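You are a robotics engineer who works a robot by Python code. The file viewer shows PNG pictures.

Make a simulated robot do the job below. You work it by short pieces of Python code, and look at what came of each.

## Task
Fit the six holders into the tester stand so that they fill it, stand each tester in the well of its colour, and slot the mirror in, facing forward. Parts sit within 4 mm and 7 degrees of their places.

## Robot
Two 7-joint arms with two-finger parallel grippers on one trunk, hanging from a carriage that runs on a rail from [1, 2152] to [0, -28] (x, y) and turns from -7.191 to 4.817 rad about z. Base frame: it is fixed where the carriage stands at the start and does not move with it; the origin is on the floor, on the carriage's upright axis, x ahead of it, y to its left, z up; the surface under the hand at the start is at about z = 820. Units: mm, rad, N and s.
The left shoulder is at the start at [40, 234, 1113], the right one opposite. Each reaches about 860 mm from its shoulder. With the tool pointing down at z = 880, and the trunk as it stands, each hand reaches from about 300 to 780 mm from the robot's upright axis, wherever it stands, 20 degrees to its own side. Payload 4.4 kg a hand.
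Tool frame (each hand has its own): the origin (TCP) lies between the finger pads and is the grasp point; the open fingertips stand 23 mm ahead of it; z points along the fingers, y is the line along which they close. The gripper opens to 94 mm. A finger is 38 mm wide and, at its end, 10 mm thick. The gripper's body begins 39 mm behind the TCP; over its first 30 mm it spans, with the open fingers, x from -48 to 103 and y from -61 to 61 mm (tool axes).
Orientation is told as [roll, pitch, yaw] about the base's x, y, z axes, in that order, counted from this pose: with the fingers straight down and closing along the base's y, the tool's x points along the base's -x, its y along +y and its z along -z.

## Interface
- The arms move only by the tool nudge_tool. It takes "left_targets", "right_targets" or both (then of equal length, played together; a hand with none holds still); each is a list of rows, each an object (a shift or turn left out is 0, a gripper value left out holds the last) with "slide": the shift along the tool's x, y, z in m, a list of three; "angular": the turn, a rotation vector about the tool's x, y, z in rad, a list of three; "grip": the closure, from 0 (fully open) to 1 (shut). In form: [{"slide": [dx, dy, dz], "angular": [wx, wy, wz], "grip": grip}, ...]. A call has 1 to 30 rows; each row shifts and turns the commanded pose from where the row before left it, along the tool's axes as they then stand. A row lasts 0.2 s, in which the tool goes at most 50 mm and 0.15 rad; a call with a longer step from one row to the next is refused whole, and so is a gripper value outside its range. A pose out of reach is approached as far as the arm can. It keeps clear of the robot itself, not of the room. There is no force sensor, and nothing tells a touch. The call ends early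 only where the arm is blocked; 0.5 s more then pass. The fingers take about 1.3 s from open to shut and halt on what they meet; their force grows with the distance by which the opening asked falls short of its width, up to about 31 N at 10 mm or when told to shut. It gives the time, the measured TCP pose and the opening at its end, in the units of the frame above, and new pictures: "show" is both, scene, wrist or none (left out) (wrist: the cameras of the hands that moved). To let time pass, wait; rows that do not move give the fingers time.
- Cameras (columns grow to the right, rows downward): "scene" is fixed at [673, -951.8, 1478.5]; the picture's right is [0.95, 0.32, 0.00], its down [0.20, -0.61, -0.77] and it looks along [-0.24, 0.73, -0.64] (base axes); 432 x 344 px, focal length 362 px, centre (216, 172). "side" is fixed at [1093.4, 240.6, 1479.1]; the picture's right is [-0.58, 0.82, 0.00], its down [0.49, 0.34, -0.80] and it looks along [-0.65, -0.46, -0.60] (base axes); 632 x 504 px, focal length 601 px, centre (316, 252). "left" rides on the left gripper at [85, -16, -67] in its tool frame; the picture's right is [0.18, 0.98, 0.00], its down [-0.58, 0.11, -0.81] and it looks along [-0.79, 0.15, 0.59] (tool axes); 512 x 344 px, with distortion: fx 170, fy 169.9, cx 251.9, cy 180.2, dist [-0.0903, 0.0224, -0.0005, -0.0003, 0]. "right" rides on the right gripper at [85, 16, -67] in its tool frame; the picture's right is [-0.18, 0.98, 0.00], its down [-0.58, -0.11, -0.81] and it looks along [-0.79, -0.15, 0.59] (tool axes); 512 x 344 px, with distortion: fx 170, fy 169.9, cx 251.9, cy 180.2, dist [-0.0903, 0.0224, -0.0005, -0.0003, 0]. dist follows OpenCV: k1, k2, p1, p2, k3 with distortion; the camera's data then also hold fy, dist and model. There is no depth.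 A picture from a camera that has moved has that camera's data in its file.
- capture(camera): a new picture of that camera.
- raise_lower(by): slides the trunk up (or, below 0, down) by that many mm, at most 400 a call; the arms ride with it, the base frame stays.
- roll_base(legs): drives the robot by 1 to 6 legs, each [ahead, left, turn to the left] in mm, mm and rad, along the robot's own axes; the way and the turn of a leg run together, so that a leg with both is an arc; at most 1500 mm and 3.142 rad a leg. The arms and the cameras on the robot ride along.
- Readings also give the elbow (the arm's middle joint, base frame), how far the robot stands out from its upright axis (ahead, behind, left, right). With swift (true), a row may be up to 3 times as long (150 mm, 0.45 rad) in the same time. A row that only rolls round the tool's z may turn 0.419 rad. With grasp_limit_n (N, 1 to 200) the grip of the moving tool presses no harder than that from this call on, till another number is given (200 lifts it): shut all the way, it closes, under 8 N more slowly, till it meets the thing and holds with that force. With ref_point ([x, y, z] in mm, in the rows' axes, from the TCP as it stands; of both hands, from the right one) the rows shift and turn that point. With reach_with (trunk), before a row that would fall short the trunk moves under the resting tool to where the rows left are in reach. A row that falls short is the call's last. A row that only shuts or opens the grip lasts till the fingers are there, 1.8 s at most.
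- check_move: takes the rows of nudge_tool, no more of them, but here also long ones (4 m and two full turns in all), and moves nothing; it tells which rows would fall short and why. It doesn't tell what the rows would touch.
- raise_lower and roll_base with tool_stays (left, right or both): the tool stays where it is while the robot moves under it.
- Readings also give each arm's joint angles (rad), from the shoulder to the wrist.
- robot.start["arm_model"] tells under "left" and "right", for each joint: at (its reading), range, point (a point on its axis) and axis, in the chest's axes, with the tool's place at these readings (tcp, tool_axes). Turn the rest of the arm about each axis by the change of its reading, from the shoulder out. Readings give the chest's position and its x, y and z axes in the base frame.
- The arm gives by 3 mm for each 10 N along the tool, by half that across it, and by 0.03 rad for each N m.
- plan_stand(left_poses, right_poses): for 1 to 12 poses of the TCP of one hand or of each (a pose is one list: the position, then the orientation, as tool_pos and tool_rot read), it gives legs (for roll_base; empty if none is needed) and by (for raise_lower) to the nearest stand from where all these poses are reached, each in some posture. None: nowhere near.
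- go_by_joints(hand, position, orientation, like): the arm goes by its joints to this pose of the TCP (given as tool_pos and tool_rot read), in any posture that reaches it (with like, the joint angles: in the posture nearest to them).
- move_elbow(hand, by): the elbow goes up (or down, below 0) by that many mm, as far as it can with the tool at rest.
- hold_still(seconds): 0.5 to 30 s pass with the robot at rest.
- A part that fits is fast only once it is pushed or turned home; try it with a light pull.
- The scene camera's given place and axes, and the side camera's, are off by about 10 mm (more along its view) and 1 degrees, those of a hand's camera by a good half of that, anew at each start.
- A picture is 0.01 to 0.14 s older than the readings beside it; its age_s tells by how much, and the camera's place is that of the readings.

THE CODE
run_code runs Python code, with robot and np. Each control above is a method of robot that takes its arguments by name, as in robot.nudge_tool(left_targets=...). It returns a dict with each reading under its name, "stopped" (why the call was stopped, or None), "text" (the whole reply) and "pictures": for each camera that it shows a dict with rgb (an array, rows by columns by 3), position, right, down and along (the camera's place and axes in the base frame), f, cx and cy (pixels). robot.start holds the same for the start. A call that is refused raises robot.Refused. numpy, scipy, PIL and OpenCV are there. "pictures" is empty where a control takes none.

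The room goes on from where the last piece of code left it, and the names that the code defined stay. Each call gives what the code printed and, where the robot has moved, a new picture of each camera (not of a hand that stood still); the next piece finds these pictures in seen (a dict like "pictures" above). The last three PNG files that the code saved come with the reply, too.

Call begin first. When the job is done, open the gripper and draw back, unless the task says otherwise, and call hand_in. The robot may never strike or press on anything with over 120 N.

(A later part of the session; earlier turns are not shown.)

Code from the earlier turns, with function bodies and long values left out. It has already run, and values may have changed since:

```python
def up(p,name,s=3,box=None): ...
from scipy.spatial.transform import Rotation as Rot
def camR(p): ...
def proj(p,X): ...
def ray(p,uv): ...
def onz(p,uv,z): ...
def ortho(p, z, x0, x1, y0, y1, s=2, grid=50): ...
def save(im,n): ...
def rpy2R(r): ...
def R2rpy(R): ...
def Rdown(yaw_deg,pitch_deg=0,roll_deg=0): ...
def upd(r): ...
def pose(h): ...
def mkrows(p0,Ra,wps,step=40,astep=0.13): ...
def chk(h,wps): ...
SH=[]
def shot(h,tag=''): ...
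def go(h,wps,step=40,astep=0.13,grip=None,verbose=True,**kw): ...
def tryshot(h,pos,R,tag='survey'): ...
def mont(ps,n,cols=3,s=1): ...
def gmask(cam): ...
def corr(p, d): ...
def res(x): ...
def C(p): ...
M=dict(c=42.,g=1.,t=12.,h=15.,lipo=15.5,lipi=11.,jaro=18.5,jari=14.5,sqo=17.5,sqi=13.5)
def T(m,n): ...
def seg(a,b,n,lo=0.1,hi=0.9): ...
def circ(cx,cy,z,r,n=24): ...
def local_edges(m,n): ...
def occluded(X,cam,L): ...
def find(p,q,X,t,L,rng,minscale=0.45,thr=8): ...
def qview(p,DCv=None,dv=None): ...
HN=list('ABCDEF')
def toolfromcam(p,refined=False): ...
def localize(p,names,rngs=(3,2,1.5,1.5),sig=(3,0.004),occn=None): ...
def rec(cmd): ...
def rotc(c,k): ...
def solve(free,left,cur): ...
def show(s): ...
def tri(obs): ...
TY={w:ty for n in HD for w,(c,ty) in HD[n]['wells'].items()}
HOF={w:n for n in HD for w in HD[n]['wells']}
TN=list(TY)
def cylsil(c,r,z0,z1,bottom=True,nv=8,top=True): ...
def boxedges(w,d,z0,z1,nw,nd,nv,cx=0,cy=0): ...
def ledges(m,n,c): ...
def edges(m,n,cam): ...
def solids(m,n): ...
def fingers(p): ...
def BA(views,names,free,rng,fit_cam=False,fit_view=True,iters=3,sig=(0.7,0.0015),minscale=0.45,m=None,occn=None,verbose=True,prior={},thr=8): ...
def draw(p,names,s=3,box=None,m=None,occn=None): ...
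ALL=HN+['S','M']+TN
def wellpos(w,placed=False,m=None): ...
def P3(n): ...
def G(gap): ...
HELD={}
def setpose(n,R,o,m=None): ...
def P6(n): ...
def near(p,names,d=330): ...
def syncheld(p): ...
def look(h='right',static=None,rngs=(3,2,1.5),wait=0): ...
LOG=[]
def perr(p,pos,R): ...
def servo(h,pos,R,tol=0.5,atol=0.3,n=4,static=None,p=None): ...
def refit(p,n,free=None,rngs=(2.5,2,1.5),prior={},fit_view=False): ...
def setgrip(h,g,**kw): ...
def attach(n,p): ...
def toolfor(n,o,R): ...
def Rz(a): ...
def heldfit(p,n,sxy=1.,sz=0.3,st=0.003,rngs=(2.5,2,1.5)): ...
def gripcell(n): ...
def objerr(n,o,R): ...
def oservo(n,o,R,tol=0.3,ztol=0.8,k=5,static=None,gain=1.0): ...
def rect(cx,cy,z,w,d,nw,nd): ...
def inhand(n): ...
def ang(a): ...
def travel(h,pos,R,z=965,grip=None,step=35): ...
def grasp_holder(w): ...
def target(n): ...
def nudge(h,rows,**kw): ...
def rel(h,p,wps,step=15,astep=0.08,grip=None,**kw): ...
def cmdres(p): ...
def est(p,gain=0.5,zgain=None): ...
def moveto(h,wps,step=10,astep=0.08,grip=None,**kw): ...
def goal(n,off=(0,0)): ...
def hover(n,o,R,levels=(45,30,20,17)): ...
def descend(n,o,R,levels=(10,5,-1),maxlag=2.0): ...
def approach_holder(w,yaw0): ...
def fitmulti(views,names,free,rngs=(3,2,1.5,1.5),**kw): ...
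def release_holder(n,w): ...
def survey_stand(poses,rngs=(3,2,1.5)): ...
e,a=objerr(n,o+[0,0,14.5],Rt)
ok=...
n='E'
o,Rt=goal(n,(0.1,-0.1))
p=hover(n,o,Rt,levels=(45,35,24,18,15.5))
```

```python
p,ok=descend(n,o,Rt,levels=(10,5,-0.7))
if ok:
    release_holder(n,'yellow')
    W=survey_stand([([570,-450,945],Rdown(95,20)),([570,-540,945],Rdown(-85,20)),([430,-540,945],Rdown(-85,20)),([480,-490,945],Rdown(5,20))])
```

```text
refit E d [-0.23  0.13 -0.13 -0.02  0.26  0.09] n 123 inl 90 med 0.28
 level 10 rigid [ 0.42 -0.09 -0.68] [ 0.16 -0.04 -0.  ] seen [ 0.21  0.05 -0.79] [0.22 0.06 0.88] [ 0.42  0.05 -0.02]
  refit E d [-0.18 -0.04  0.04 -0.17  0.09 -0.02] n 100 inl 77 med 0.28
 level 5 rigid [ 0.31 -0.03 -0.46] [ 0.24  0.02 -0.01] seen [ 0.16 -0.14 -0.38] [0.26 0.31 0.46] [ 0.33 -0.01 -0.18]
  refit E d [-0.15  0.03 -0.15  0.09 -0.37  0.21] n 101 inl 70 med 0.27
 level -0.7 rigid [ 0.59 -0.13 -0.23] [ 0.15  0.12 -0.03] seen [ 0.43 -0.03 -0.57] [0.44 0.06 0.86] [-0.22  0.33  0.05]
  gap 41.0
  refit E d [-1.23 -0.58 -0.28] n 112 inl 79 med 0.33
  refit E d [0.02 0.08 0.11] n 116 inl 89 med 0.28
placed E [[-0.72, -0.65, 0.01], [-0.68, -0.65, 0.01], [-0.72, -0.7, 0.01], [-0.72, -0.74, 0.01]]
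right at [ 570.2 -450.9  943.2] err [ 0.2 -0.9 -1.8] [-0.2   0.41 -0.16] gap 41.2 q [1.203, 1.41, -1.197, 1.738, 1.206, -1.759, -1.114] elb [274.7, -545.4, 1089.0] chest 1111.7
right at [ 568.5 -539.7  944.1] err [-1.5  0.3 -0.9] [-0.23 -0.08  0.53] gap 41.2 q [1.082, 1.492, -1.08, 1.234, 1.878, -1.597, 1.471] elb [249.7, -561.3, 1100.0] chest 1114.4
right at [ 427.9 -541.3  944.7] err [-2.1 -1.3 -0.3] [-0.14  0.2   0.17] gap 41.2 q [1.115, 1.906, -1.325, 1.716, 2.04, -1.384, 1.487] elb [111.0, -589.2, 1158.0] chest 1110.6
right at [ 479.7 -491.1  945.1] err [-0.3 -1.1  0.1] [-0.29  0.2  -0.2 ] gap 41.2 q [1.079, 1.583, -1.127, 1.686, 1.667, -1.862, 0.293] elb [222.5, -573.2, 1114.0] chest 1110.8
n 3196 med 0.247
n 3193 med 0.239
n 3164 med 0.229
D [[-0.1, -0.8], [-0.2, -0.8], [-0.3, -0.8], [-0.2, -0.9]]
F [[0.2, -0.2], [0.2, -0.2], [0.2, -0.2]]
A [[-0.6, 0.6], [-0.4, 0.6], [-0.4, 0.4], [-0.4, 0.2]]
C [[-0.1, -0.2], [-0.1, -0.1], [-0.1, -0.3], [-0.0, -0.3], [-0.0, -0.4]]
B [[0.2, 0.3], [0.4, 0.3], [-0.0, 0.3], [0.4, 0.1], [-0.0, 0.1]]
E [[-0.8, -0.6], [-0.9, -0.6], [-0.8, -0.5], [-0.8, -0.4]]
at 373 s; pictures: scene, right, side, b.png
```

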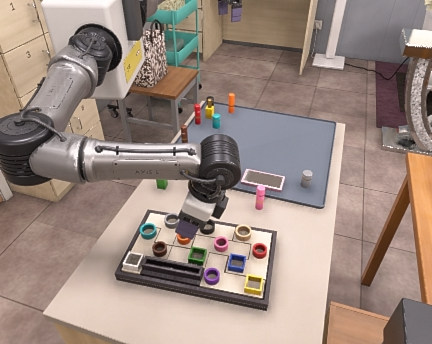

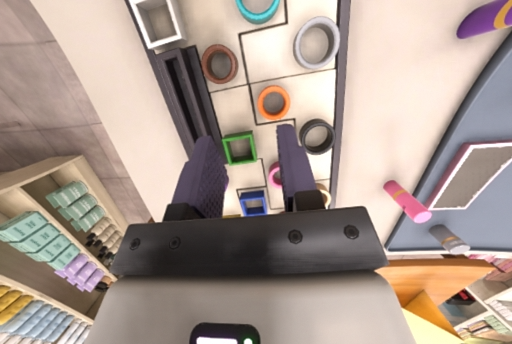

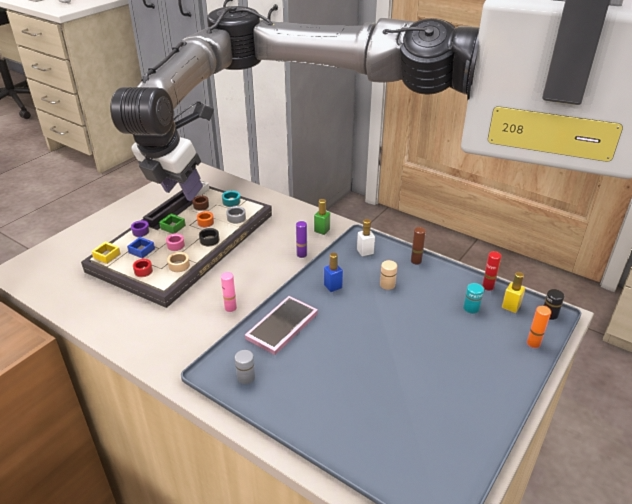

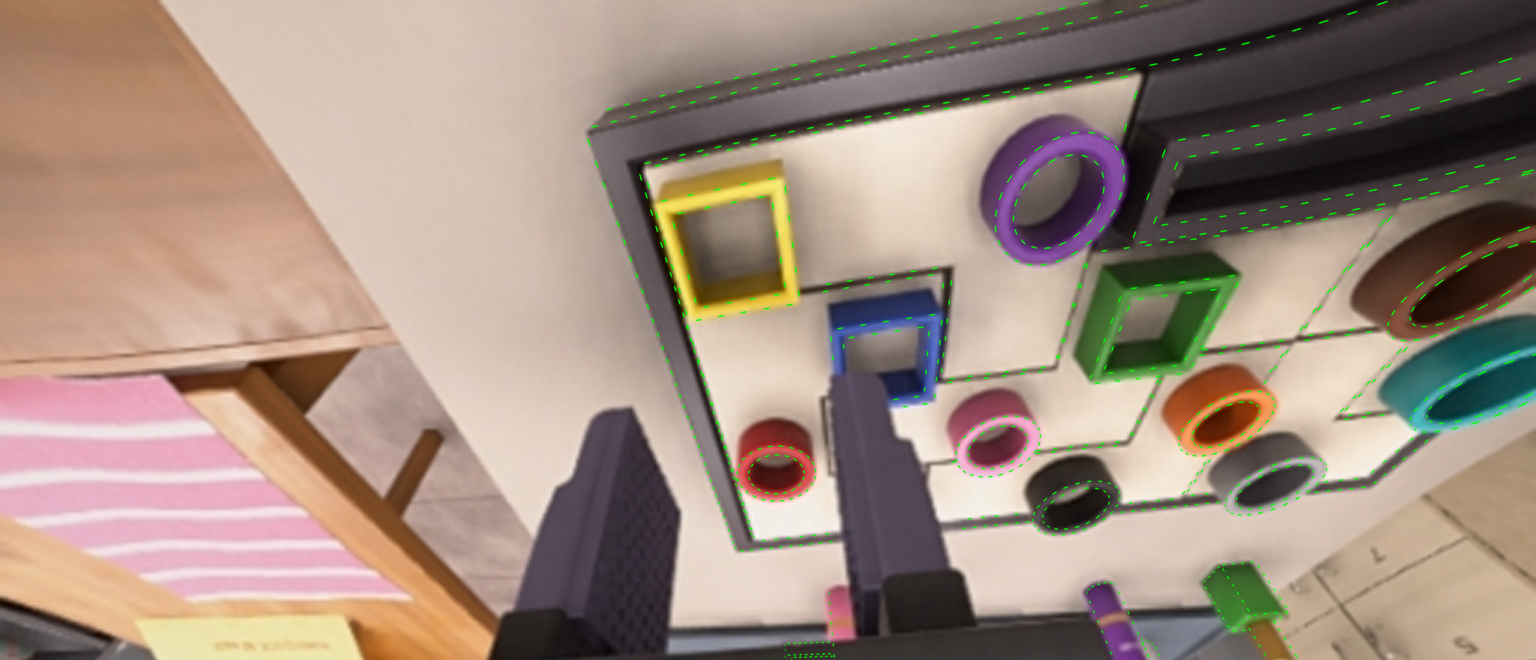

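```python
STOOD=[]
def rad(k): return {'lip':M['lipR'],'jar':M['jarR'],'sq':M['sqR']*1.414}[TY[k]]
def clearance(k,xy,yaw,gap):
    best=1e9; c,s=np.cos(np.radians(yaw)),np.sin(np.radians(yaw))
    for j in TN:
        if j==k: continue
        d=np.array([M[j+'.x'],M[j+'.y']])-xy[:2]; u=abs(c*d[0]+s*d[1]); v=abs(-s*d[0]+c*d[1])
        best=min(best,np.hypot(max(u-21,0),max(v-gap/2-20,0))-rad(j))
    return best
def width(k): return 2*M[TY[k]+'R']
GZ={'lip':47.,'jar':44.,'sq':44.}
def tpos(k): return np.array([M[k+'.x'],M[k+'.y'],M[k+'.z']])
def tfree(k): return P3(k) if TY[k]=='sq' else [k+'.x',k+'.y']
def pickyaw(k,pref=20):
    ys=[np.degrees(M[k+'.a'])+90*m for m in range(-3,3)] if TY[k]=='sq' else list(range(-60,111,5))
    ys=[y for y in ys if -60<=y<=115]
    sc=[min(clearance(k,tpos(k),y,width(k)+14),18)-abs(y-pref)*0.03 for y in ys]; y=ys[int(np.argmax(sc))]
    print(k,'pick yaw',round(y,1),'clear',round(clearance(k,tpos(k),y,width(k)+14),1)); return y
def approach_tester(k,yaw=None):
    h='right'; yaw=pickyaw(k) if yaw is None else yaw; a0=M[k+'.a']
    Rg=lambda:Rdown(yaw+(np.degrees(M[k+'.a']-a0) if TY[k]=='sq' else 0))
    travel(h,tpos(k)+[0,0,115],Rg(),z=980,grip=G(width(k)+14))
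    others=lambda:[j for j in near({'position':pose(h)[0]},ALL) if j!=k]
    for i,dz in enumerate((96,72,GZ[TY[k]],None)):
        p=look(static=others(),wait=0.5); r=refit(p,k,tfree(k),rngs=(4,3,2,1.5))
        if r['inl']<0.35*r['n'] or r['n']<12: save(draw(p,ALL,box=(0,0,512,220)),'a.png'); raise Exception('poor fit')
        if dz is None: break
        # estimate relative to the tester itself
        est(p,1 if i==0 else 0.7)
        moveto(h,[(tpos(k)+[0,0,dz],Rg())],step=10)
    e,a=perr(p,tpos(k)+[0,0,GZ[TY[k]]],Rg()); print('at grasp',(Rg().T@e).round(2),a.round(2))
    if abs((Rg().T@e)[1])>0.8:
        est(p,0.7); moveto(h,[(tpos(k)+[0,0,GZ[TY[k]]],Rg())]); p=look(static=others(),wait=0.5); refit(p,k,tfree(k)); e,a=perr(p,tpos(k)+[0,0,GZ[TY[k]]],Rg()); print('at grasp',(Rg().T@e).round(2),a.round(2))
    return p
def tfit(p,k,sz=0.4,st=0.03,rngs=(3,2,1.5)):
    fr=tfree(k)+[k+'.z',k+'.rx',k+'.ry']
    pr={k+'.z':(M[k+'.z'],sz),k+'.rx':(M[k+'.rx'],st),k+'.ry':(M[k+'.ry'],st)}
    return refit(p,k,fr,rngs=rngs,prior=pr)
def grasp_tester(k,p):
    attach(k,p); setgrip('right',1.0)
    p1=look(); tfit(p1,k); attach(k,p1); print(inhand(k))
    rel('right',p1,[(p1['pose'][0]+[0,0,30],p1['pose'][1])],step=10)
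    p2=look(wait=0.5); tfit(p2,k); attach(k,p2); print(inhand(k))
    save(np.hstack([draw(q_,ALL,s=4,box=(170,40,320,220)) for q_ in(p1,p2)]),'a.png'); return p2
k='grey'; p=approach_tester(k); save(draw(p,ALL,s=5,box=(150,40,340,220)),'b.png')
```

```text
grey pick yaw 20 clear 109.8
right at [ 678.5 -174.4  939.7] err [-2.   0.7  0.7] [ 0.06 -0.16  0.11] gap 39.4 q [1.297, 0.784, -1.147, 1.375, 1.333, -1.749, 0.436] elb [429.4, -379.7, 1051.8] chest 1115.7
  refit grey d [-0.47 -0.21] n 31 inl 20 med 0.38
  refit grey d [ 0.03 -0.11] n 32 inl 21 med 0.35
  refit grey d [0.16 0.2 ] n 31 inl 18 med 0.33
  refit grey d [ 0.29 -0.12] n 28 inl 22 med 0.23
at grasp [-0.71 -0.16  0.32] [ 0.07 -0.26  0.02]
at 383 s; pictures: scene, right, side, b.png
```

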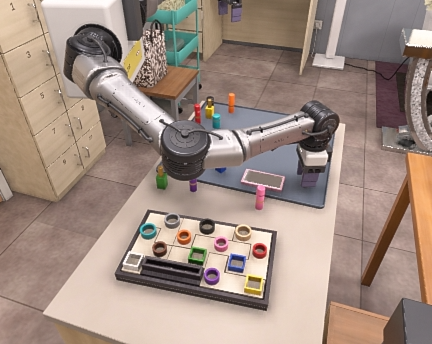

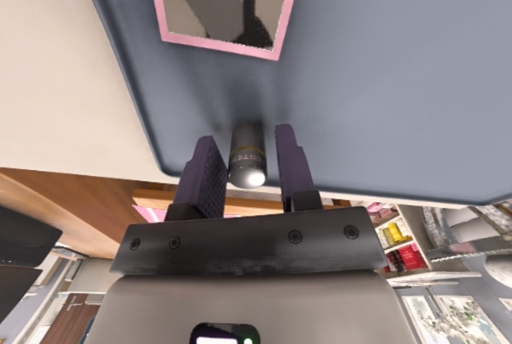

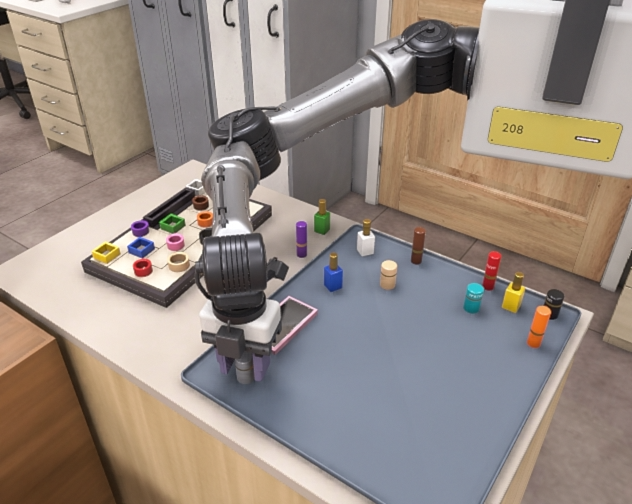

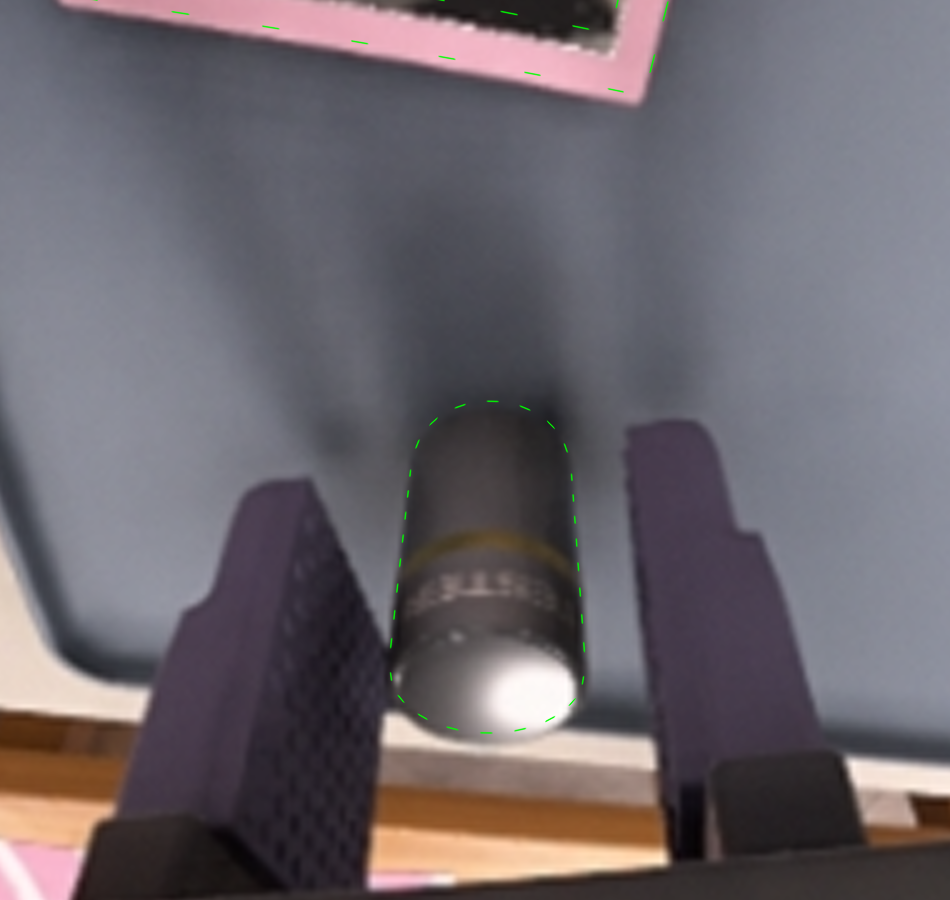

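```python
T0=[k_ for k_ in TN if k_!='grey']
VL=[q_ for q_ in LOG[:9]]
old=dict(M)
for rng in(4,3,2,1.5): BA(VL+SH[2:34],['tan','teal','black'],['tan.x','tan.y','teal.x','teal.y','black.x','black.y','jarR','jarH'],rng,fit_view=False,occn=TN)
print({k_:(round(M[k_],2),round(M[k_]-old[k_],2)) for k_ in ['tan.x','tan.y','teal.x','teal.y','black.x','black.y','jarR','jarH']})
for q_ in LOG[-4:]:
    print(q_['dv'].round(3),q_['fit']['n'],round(q_['fit']['med'],2),(q_['pose'][0]-q_['tp']).round(1),(q_['pose'][0]-toolfromcam(q_)[0]).round(1))
save(np.hstack([draw(q_,TN,s=5,box=(170,0,300,150)) for q_ in(LOG[0],LOG[5])]),'a.png')
save(np.vstack([draw(q_,ALL,s=3,box=(0,0,512,200)) for q_ in LOG[-4:-1]]),'b.png')
```

```text
n 1029 med 0.316
n 1027 med 0.293
n 1024 med 0.277
n 1014 med 0.286
{'tan.x': (np.float64(387.52), np.float64(-0.42)), 'tan.y': (np.float64(-112.16), np.float64(0.1)), 'teal.x': (np.float64(360.75), np.float64(-0.24)), 'teal.y': (np.float64(27.78), np.float64(-0.11)), 'black.x': (np.float64(301.95), np.float64(-0.27)), 'black.y': (np.float64(135.7), np.float64(0.07)), 'jarR': (12.69, 0.26), 'jarH': (42.95, 0.38)}
[-0.126  1.073  0.226 -0.    -0.    -0.   ] 24 0.26 [-0.5 -0.6  0.6] [0.8 0.  0.8]
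[-0.519 -0.462 -1.606  0.    -0.    -0.   ] 24 0.29 [-0.6 -0.  -0.4] [-1.5 -0.8  0.5]
[-0.84   0.766 -0.652 -0.    -0.    -0.   ] 23 0.39 [-0.7 -0.5  1.3] [ 0.1 -0.9  1. ]
[ 0.158 -0.161 -0.268  0.     0.     0.   ] 16 0.13 [-0.5  0.   1. ] [-0.3  0.1  0. ]
at 383 s; pictures: a.png, b.png
```

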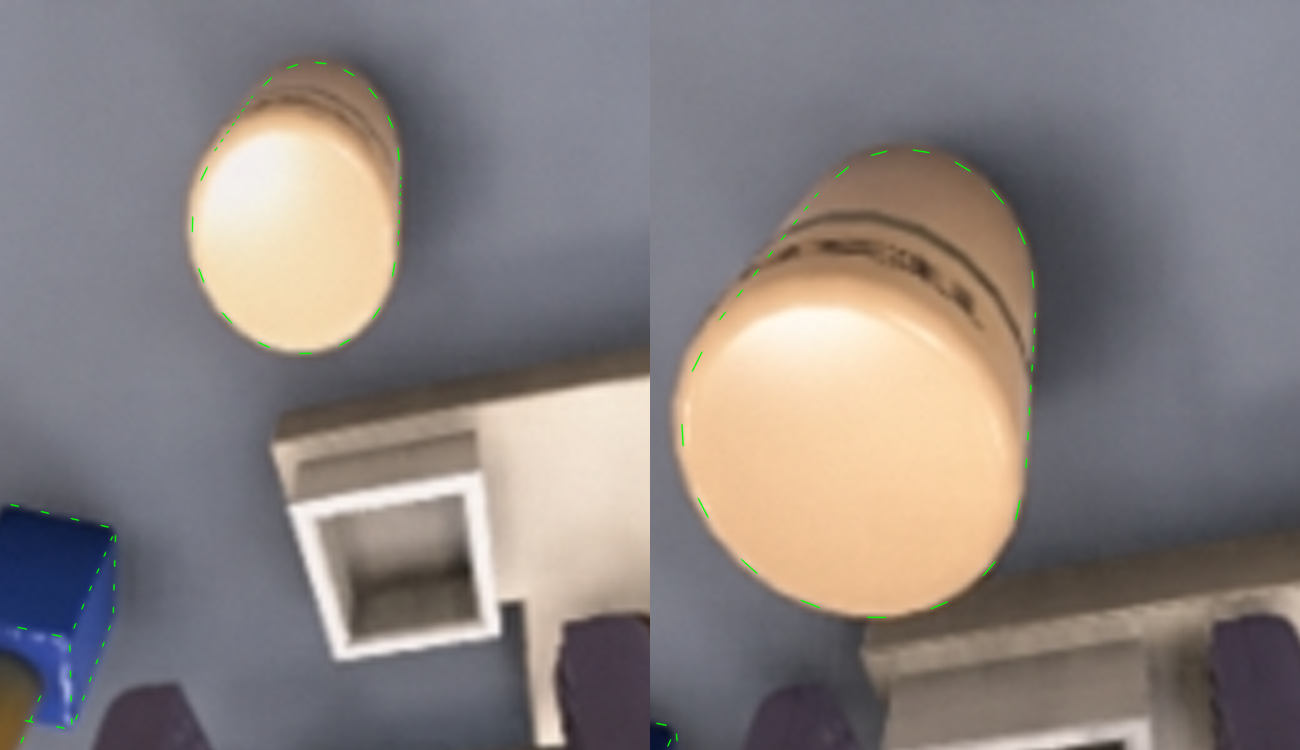

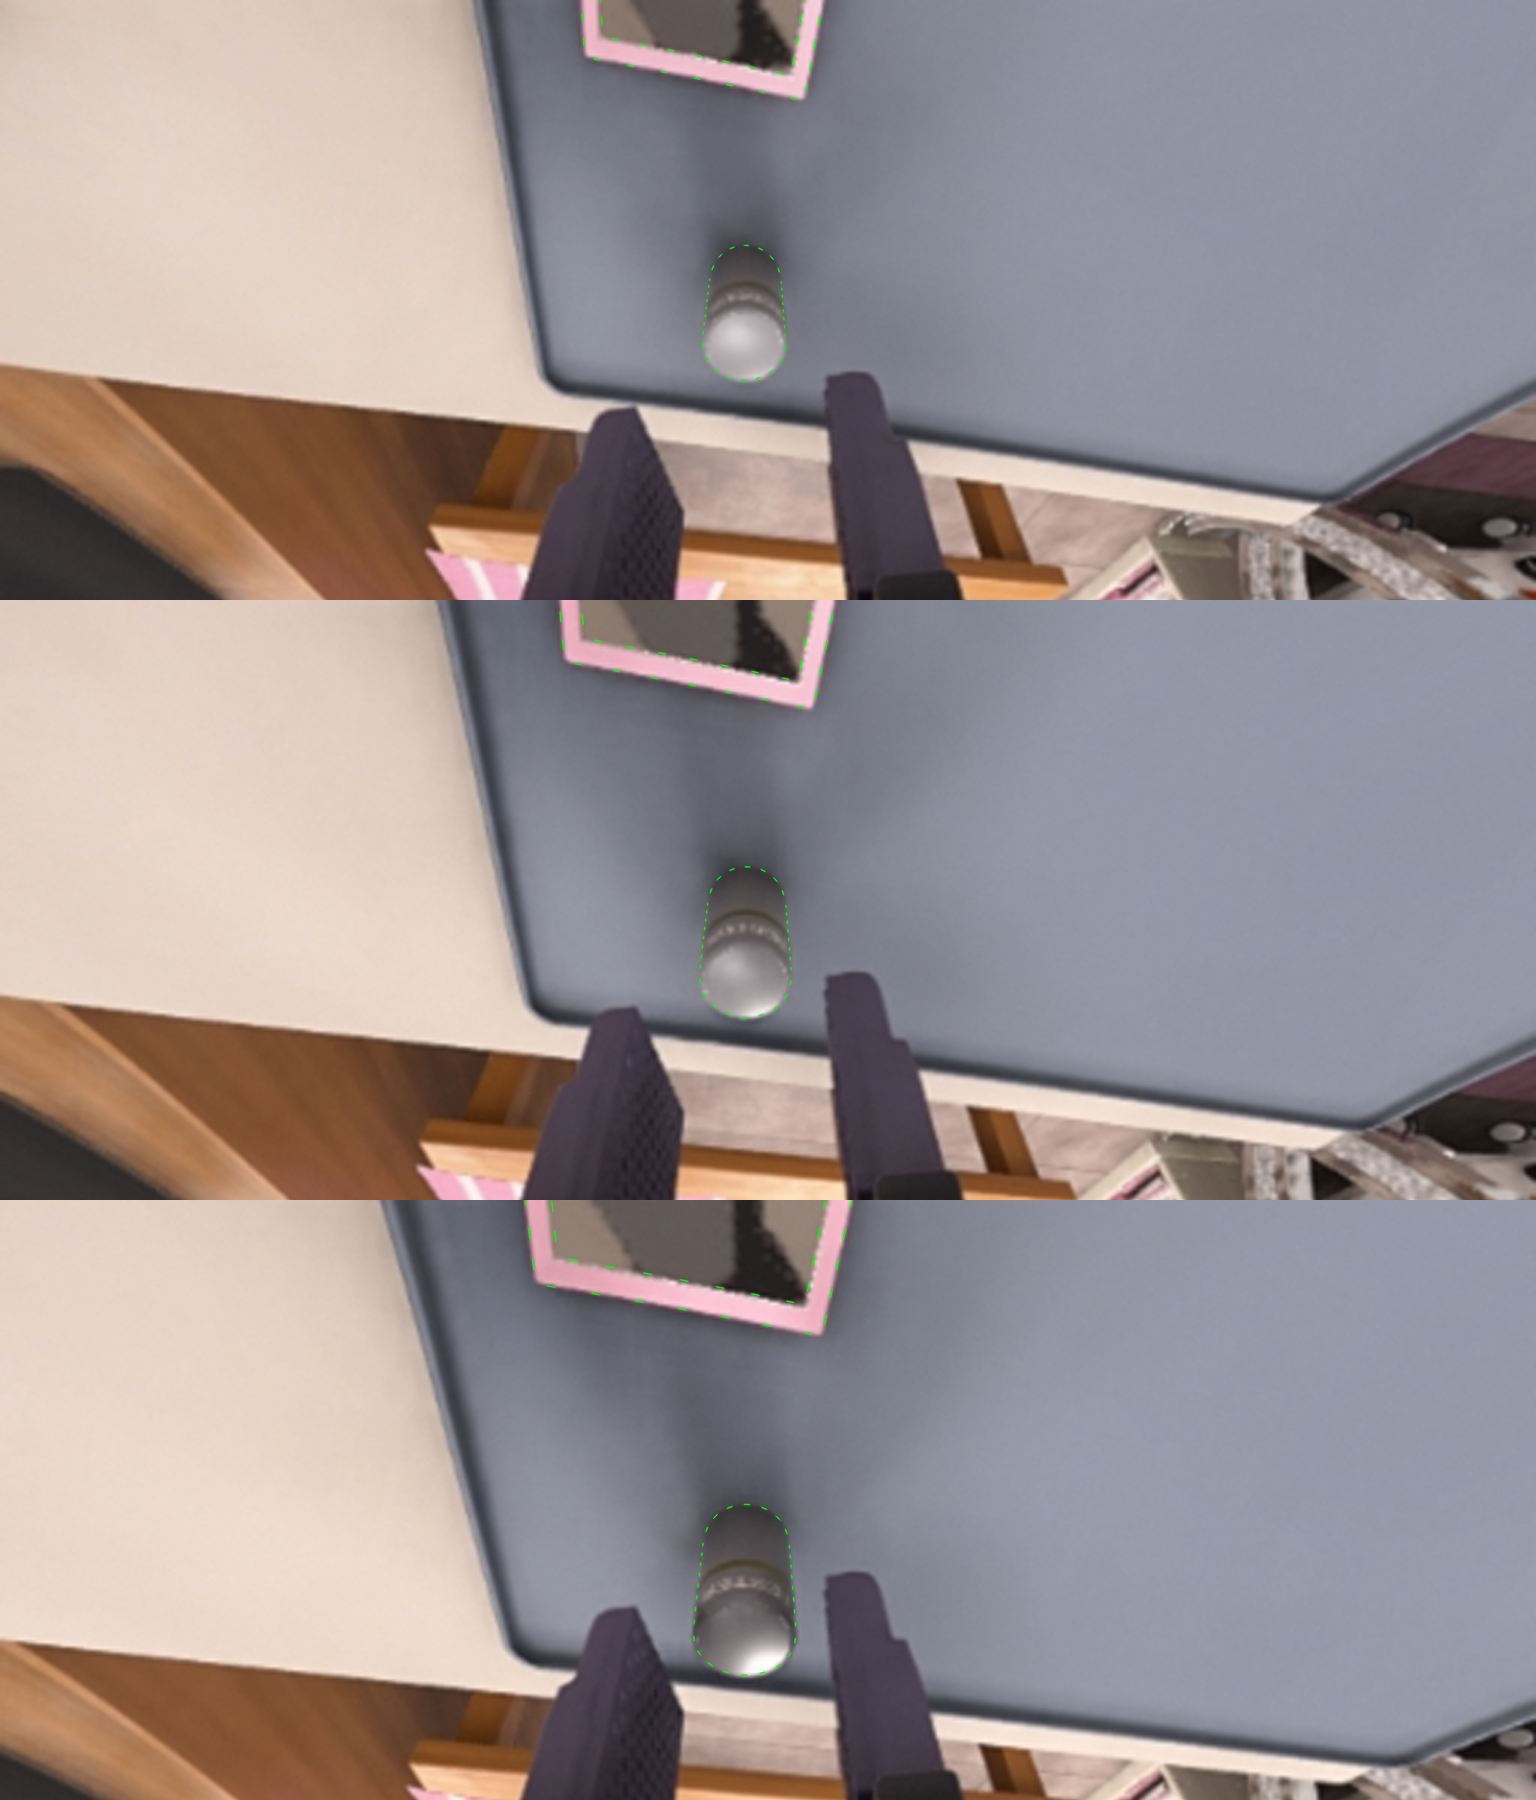

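```python
M['jarR']=12.95; M['tan.y']-=0.3; M['tan.x']-=0.2
for rng in(3,2,1.5): BA(VL+SH[2:34],['tan','teal','black'],['tan.x','tan.y','teal.x','teal.y','black.x','black.y','jarR','jarH'],rng,fit_view=False,occn=TN)
print(M['jarR'],M['jarH'])
refit(p,'grey',tfree('grey'),rngs=(4,3,2,1.5))
p=grasp_tester('grey',p)
```

```text
n 1028 med 0.253
n 1024 med 0.23
n 1017 med 0.236
12.923609668827218 42.68488923590533
  refit grey d [2.13 0.23] n 28 inl 22 med 0.17
  gap 24.8
  refit grey d [-1.13  0.39  0.08 -0.13  0.6 ] n 12 inl 10 med 0.3
(array([-0.24,  0.42, 43.61]), array([ -0.21,   0.85, -20.02]))
  refit grey d [0.01 0.04 0.02 0.18 0.27] n 12 inl 11 med 0.18
(array([-0.26,  0.46, 43.59]), array([ -0.03,   1.12, -20.02]))
at 386 s; pictures: scene, right, side, a.png
```

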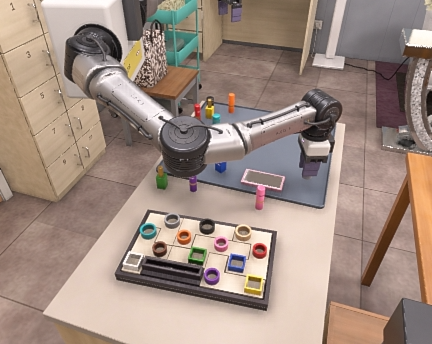

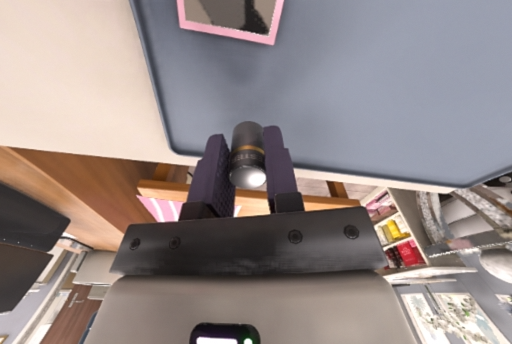

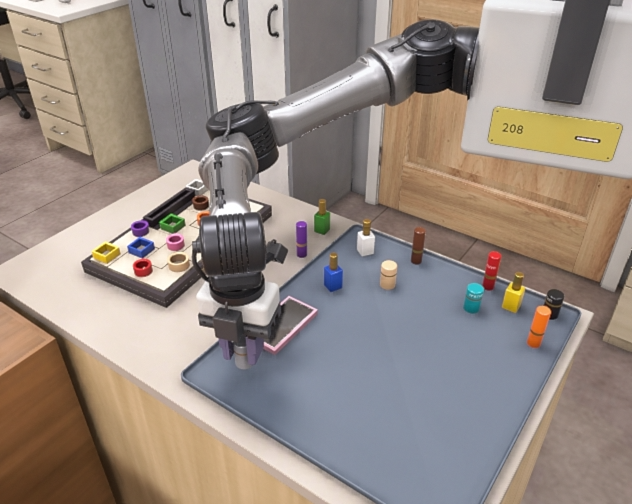

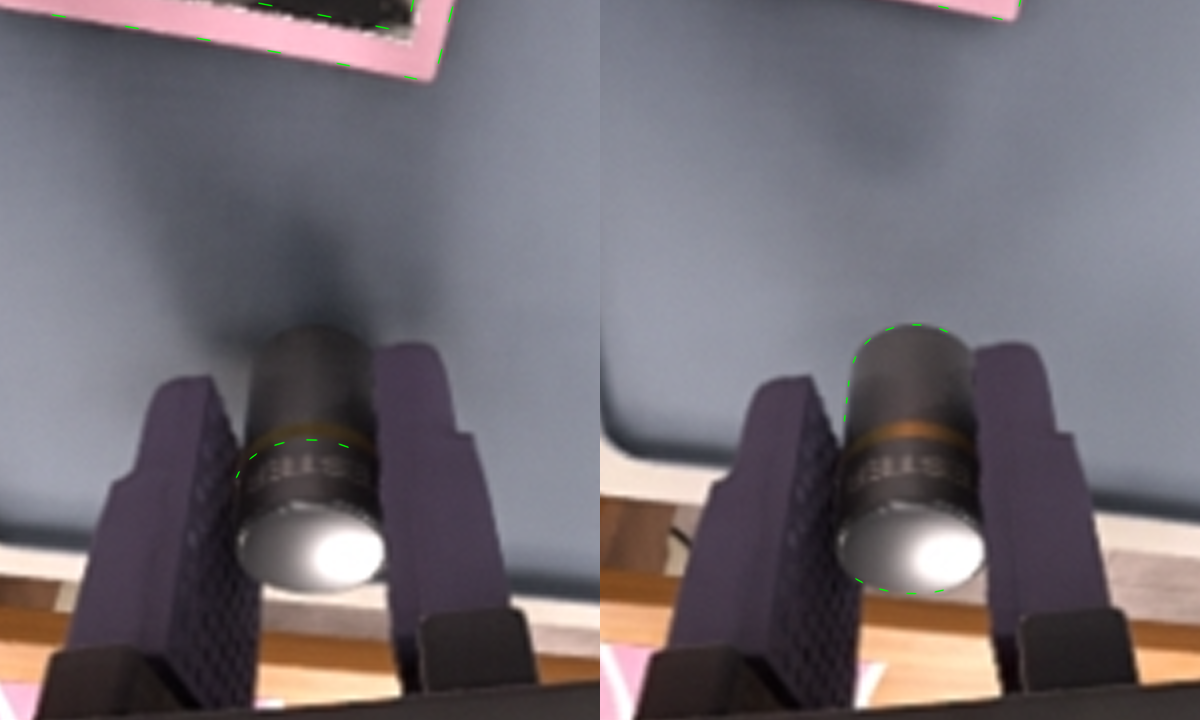

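```python
def tgoal(k,yaw):
    # base centre and tool orientation that holds the tester upright
    h,Ri,ti=HELD[k]; w=wellpos(k); Rt=Rdown(yaw); Ro=Rt@Ri
    z=Ro[:,2]; ax=np.cross(z,[0,0,1]); Ro=Rot.from_rotvec(ax).as_matrix()@Ro
    if TY[k]=='sq':
        a=np.arctan2(Ro[1,0],Ro[0,0]); d=(M[HOF[k]+'.a']-a+np.pi/4)%(np.pi/2)-np.pi/4; Ro=Rz(d)@Ro
    return w,Ro
def hover_tester(k,yaw,levels=(40,27,21,19)):
    h='right'; o,R=tgoal(k,yaw); travel(h,*toolfor(k,o+[0,0,levels[0]],R),z=980)
    p=look(wait=0.5); est(p,1); tfit(p,k,sz=0.3,st=0.01); attach(k,p); print(inhand(k)); o,R=tgoal(k,yaw)
    lv=list(levels[1:])
    for i in range(len(lv)+4):
        dz=lv[min(i,len(lv)-1)]
        moveto(h,[toolfor(k,o+[0,0,dz],R)],step=6); p=look(wait=0.5); est(p,0.55)
        e,a=objerr(k,o+[0,0,dz],R); print(' hover',dz,e[0].round(2),a.round(2),p['fit']['n'],round(p['fit']['med'],2))
        if i>=len(lv)-1 and np.hypot(*e[0,:2])<0.5: break
    return p,o,R
def insert_tester(k,o,R,p,levels=(13,7,-0.8)):
    h='right'
    for i,dz in enumerate(levels):
        if i==0: 
            # go straight down from where it is seen to be well aligned
            est(p,0.5)
        moveto(h,[toolfor(k,o+[0,0,dz],R)],step=3); p=look(wait=0.5); e,a=objerr(k,o+[0,0,max(dz,0)],R)
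        print(' level',dz,e[0].round(2),a.round(2))
        if e[0,2]>1.8: print('BLOCKED?'); save(draw(p,ALL,s=5,box=(130,20,370,220)),'b.png'); return p,False
    save(draw(p,ALL,s=5,box=(130,20,370,220)),'b.png'); return p,True
k='grey'; p,o,R=hover_tester(k,95.4); save(draw(p,ALL,s=5,box=(130,20,370,220)),'a.png')
p,ok=insert_tester(k,o,R,p)
```

```text
right at [ 406.8 -433.1  928.1] err [0.7 0.2 0.4] [ 0.08 -0.03  0.11] gap 24.8 q [1.112, 1.878, -1.293, 2.192, 1.602, -1.346, -1.077] elb [123.3, -588.8, 1158.5] chest 1112.2
  refit grey d [-0.15 -0.23  0.02 -0.04 -0.01] n 11 inl 9 med 0.22
(array([-0.05,  0.63, 43.56]), array([ -0.05,   1.16, -20.02]))
 hover 27 [-0.37  0.23 -0.11] [-0.   -0.04  0.02] 595 0.31
 hover 21 [-0.27 -0.05  0.23] [0.04 0.04 0.02] 559 0.36
 hover 19 [-0.23 -0.26  0.33] [ 0.03 -0.04  0.01] 559 0.29
 level 13 [ 0.7  -0.18 -0.28] [ 0.05 -0.05  0.03]
 level 7 [ 0.74 -0.23 -0.56] [-0.02 -0.03  0.03]
 level -0.8 [ 0.69 -0.29  1.41] [0.06 0.05 0.03]
at 399 s; pictures: scene, right, side, a.png, b.png
```

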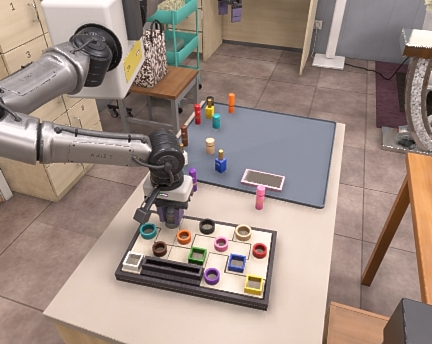

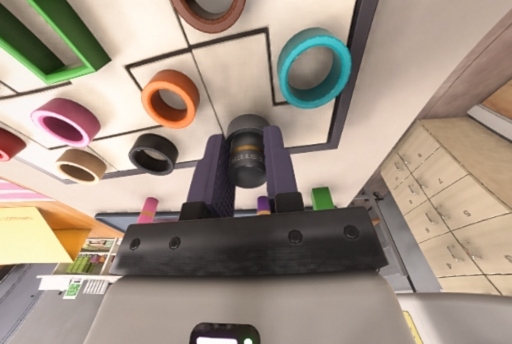

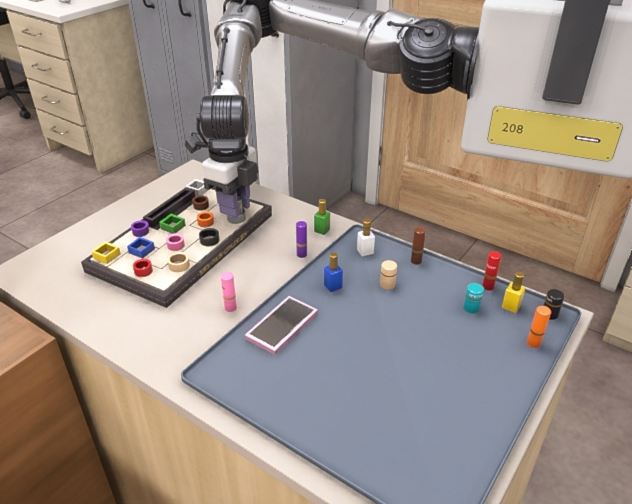

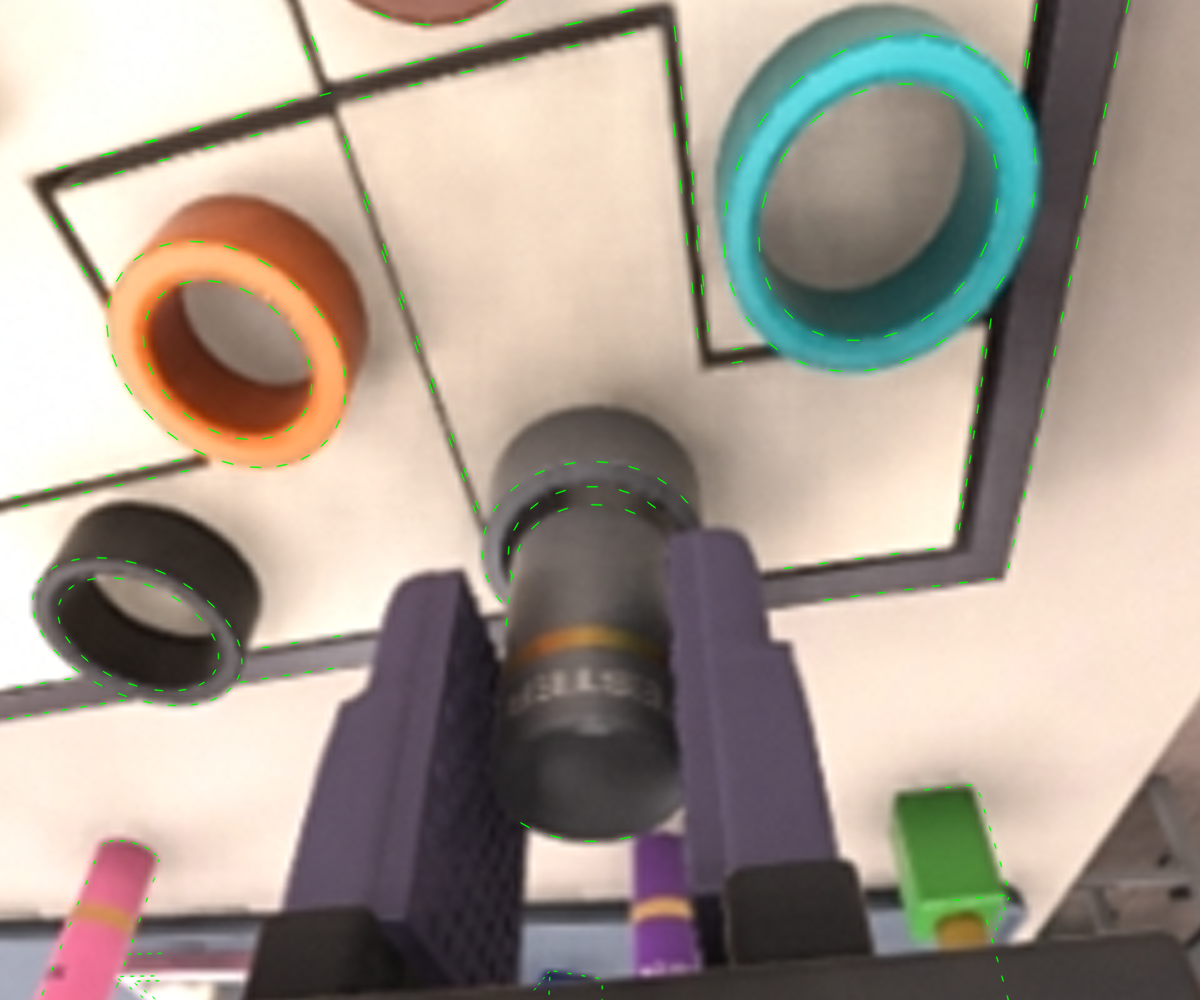

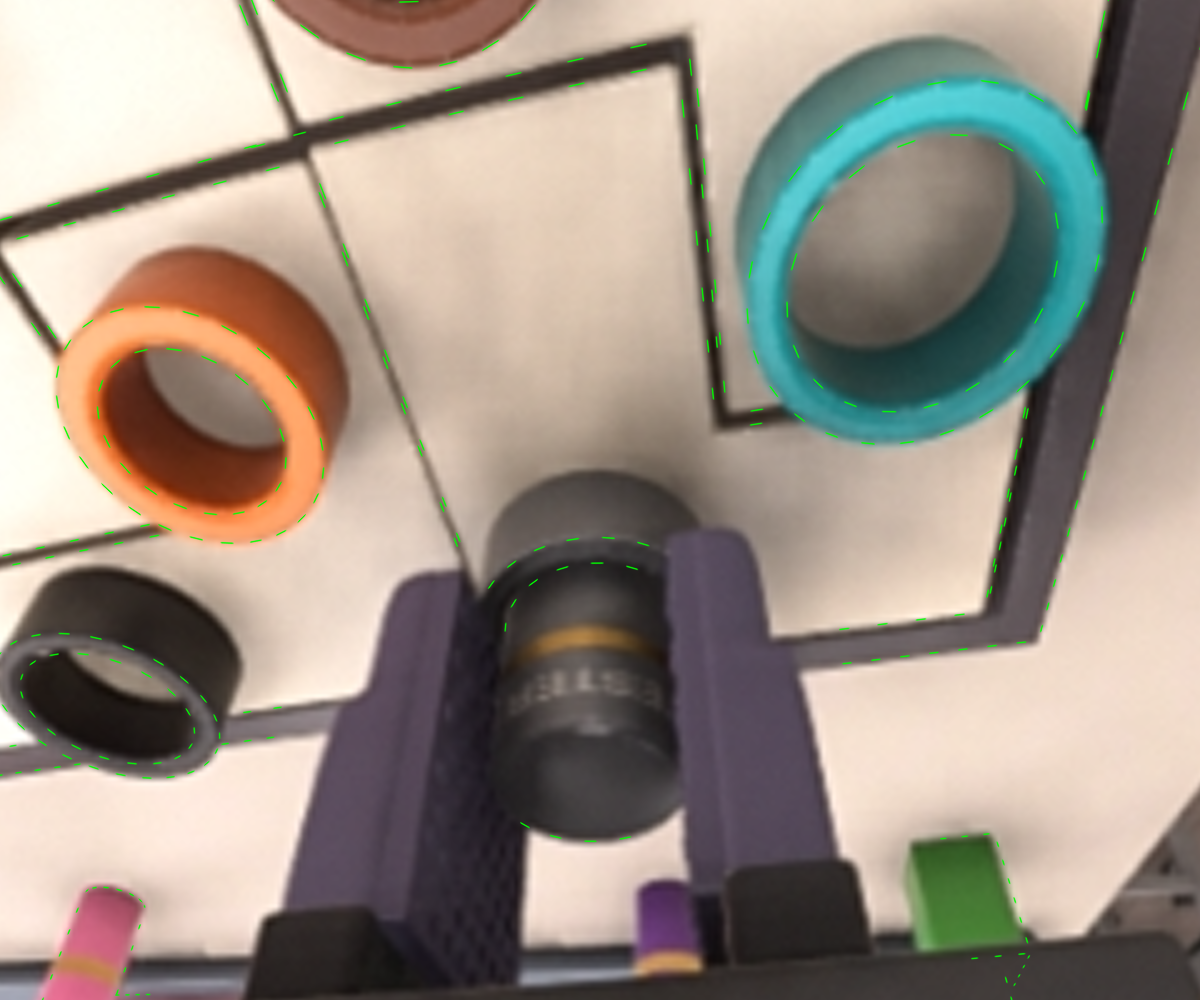

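```python
def release_tester(k):
    setgrip('right',G(width(k)+9)); del HELD[k]; M[k+'.rx']=M[k+'.ry']=0.
    w=wellpos(k); M[k+'.x'],M[k+'.y'],M[k+'.z']=w
    nudge('right',[{'slide':[0,0,-0.012]}]*5); p1=look(wait=0.5,static=['S']+HN)
    nudge('right',[{'slide':[-0.015,0,-0.012]}]*2); p2=look(wait=0.5,static=['S']+HN)
    for rng in(3,2,1.5): r=BA([p1,p2],[k],tfree(k)+[k+'.z'],rng,fit_view=False,occn=ALL,verbose=False)
    print('stood',k,(tpos(k)-w).round(2),r['n'],r['inl'], round(np.degrees((M[k+'.a']-M[HOF[k]+'.a']+np.pi/4)%(np.pi/2)-np.pi/4),1) if TY[k]=='sq' else ''); STOOD.append(k)
    for rng in(2,1.5): BA([p1,p2],['S']+HN,P3(HOF[k]),rng,sig=(1,.002),occn=ALL,verbose=False,prior={f:(M[f],0.003 if f.endswith('.a') else 0.3) for f in P3(HOF[k])})
    return draw(p2,ALL,s=3,box=(56,0,456,160))
im=release_tester('grey'); save(im,'c.png')
k='tan'; p=approach_tester(k); p=grasp_tester(k,p)
```

```text
gap 34.8
stood grey [ 0.73 -0.78  2.48] 39 35 
tan pick yaw 20 clear 32.6
right at [ 387.5 -110.2  939.1] err [0.3 2.1 0.1] [0.2  0.13 0.11] gap 39.5 q [1.234, 0.946, -1.243, 2.423, 1.482, -1.747, 1.344] elb [395.1, -433.7, 1043.0] chest 1115.9
  refit tan d [-0.17  0.19] n 32 inl 28 med 0.14
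  refit tan d [-0.24  0.16] n 32 inl 27 med 0.16
  refit tan d [-0.17 -0.25] n 32 inl 25 med 0.29
  refit tan d [ 0.33 -0.29] n 32 inl 30 med 0.17
at grasp [0.73 0.2  0.01] [-0.18 -0.38  0.17]
  gap 24.6
  refit tan d [-0.24  0.66 -0.    0.14  0.21] n 12 inl 11 med 0.26
(array([-0.5 ,  0.73, 43.99]), array([  0.33,   0.58, -20.17]))
  refit tan d [-0.08  0.02 -0.01  0.15  0.11] n 12 inl 12 med 0.19
(array([-0.43,  0.78, 44.  ]), array([  0.48,   0.7 , -20.17]))
at 415 s; pictures: scene, right, side, c.png, a.png
```

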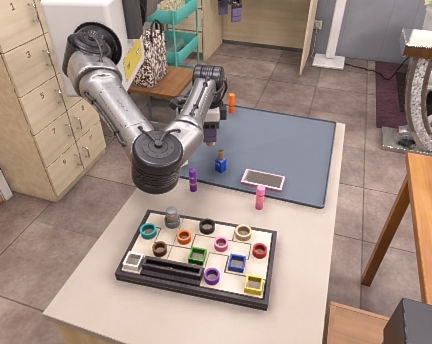

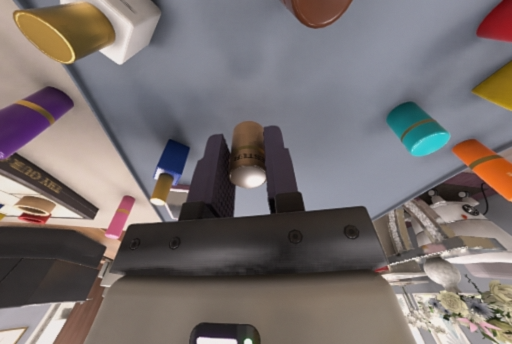

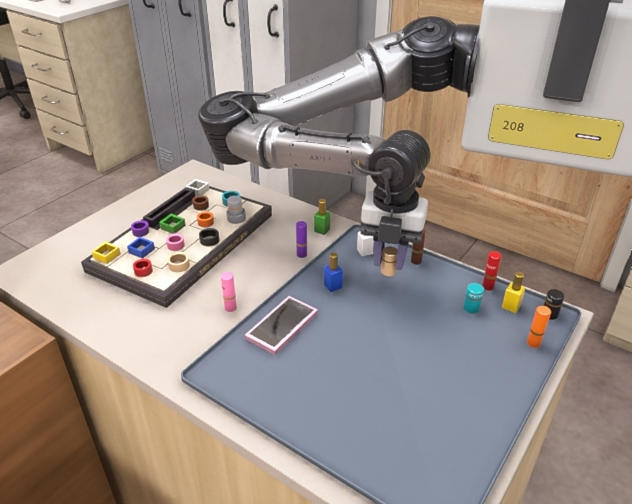

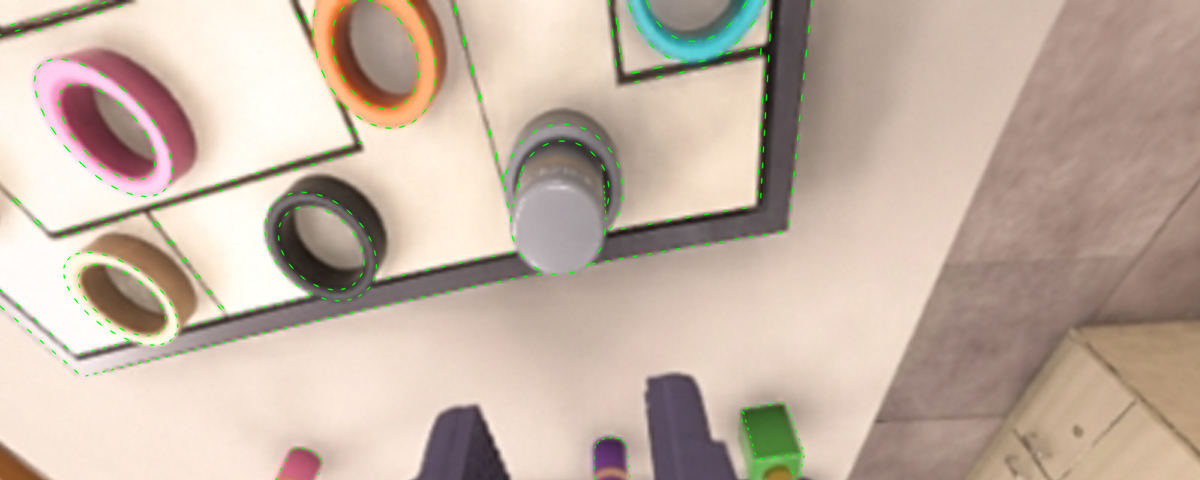

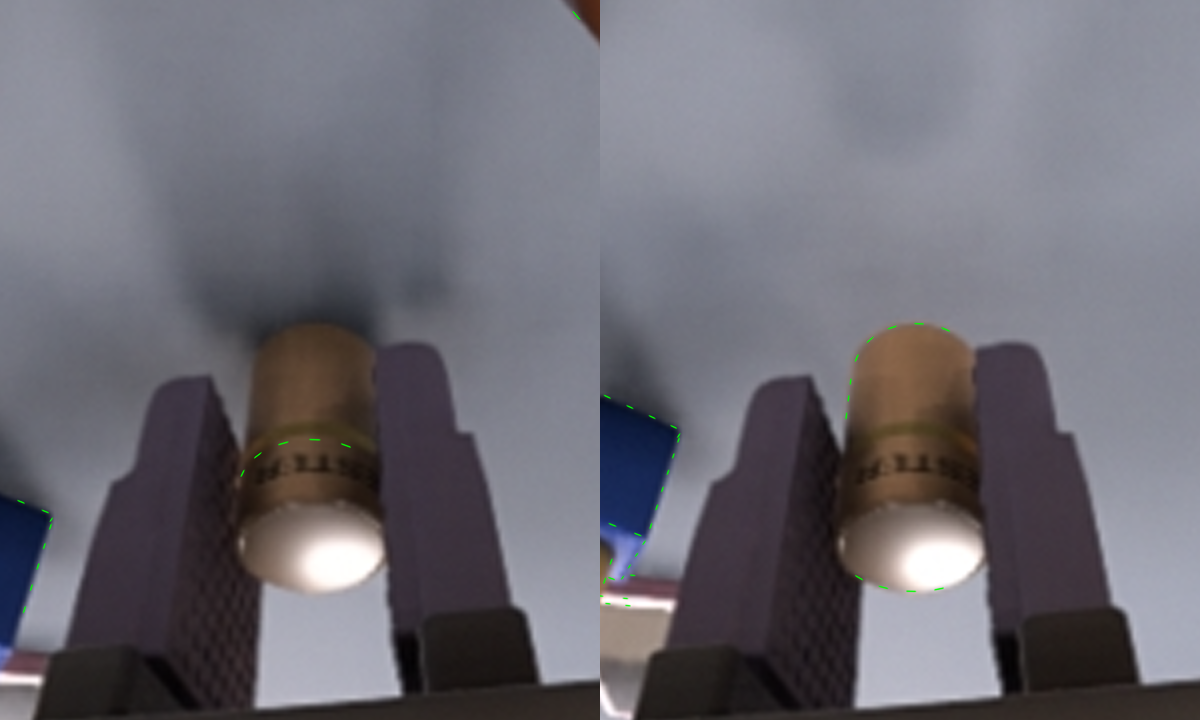

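```python
def insert_tester(k,o,R,p,levels=(13,7,0,-1.5)):
    h='right'; est(p,0.5)
    for i,dz in enumerate(levels):
        moveto(h,[toolfor(k,o+[0,0,dz],R)],step=3); p=look(wait=0.5); e,a=objerr(k,o+[0,0,max(dz,0)],R)
        print(' level',dz,e[0].round(2),a.round(2))
        if e[0,2]>(2.0 if dz>1 else 2.8): print('BLOCKED?'); save(draw(p,ALL,s=5,box=(130,20,370,220)),'b.png'); return p,False
        if dz>10: est(p,0.5,0.3)
    return p,True
p,o,R=hover_tester(k,95.4); p,ok=insert_tester(k,o,R,p)
if ok: save(release_tester(k),'c.png')
```

```text
right at [ 575.8 -416.5  926.7] err [ 2.7  0.4 -1.4] [ 0.44 -0.07 -0.24] gap 24.6 q [1.141, 1.417, -1.147, 1.674, 1.515, -1.557, -1.159] elb [275.2, -547.1, 1092.8] chest 1114.2
  refit tan d [ 0.1   0.    0.03 -0.05 -0.01] n 11 inl 9 med 0.12
(array([-0.43,  0.68, 43.97]), array([  0.46,   0.75, -20.17]))
 hover 27 [ 0.23  0.74 -0.13] [-0.15 -0.19  0.  ] 506 0.37
 hover 21 [0.3  0.8  0.24] [-0.2  -0.22 -0.  ] 486 0.37
 hover 19 [ 0.59 -0.15  0.03] [-0.12 -0.24 -0.04] 475 0.36
 hover 19 [-0.67 -0.27  0.02] [0.21 0.4  0.02] 479 0.37
 hover 19 [ 0.23  0.02 -0.19] [0.06 0.03 0.04] 465 0.35
 level 13 [-0.34 -0.01 -0.39] [ 0.01  0.06 -0.02]
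 level 7 [ 0.16 -0.03  0.18] [0.08 0.07 0.01]
 level 0 [0.58 0.05 1.46] [-0.02  0.12 -0.06]
 level -1.5 [ 0.66 -0.01  1.4 ] [-0.    0.18 -0.06]
  gap 35.0
stood tan [0.58 0.93 0.73] 38 26
at 436 s; pictures: scene, right, side, c.png
```

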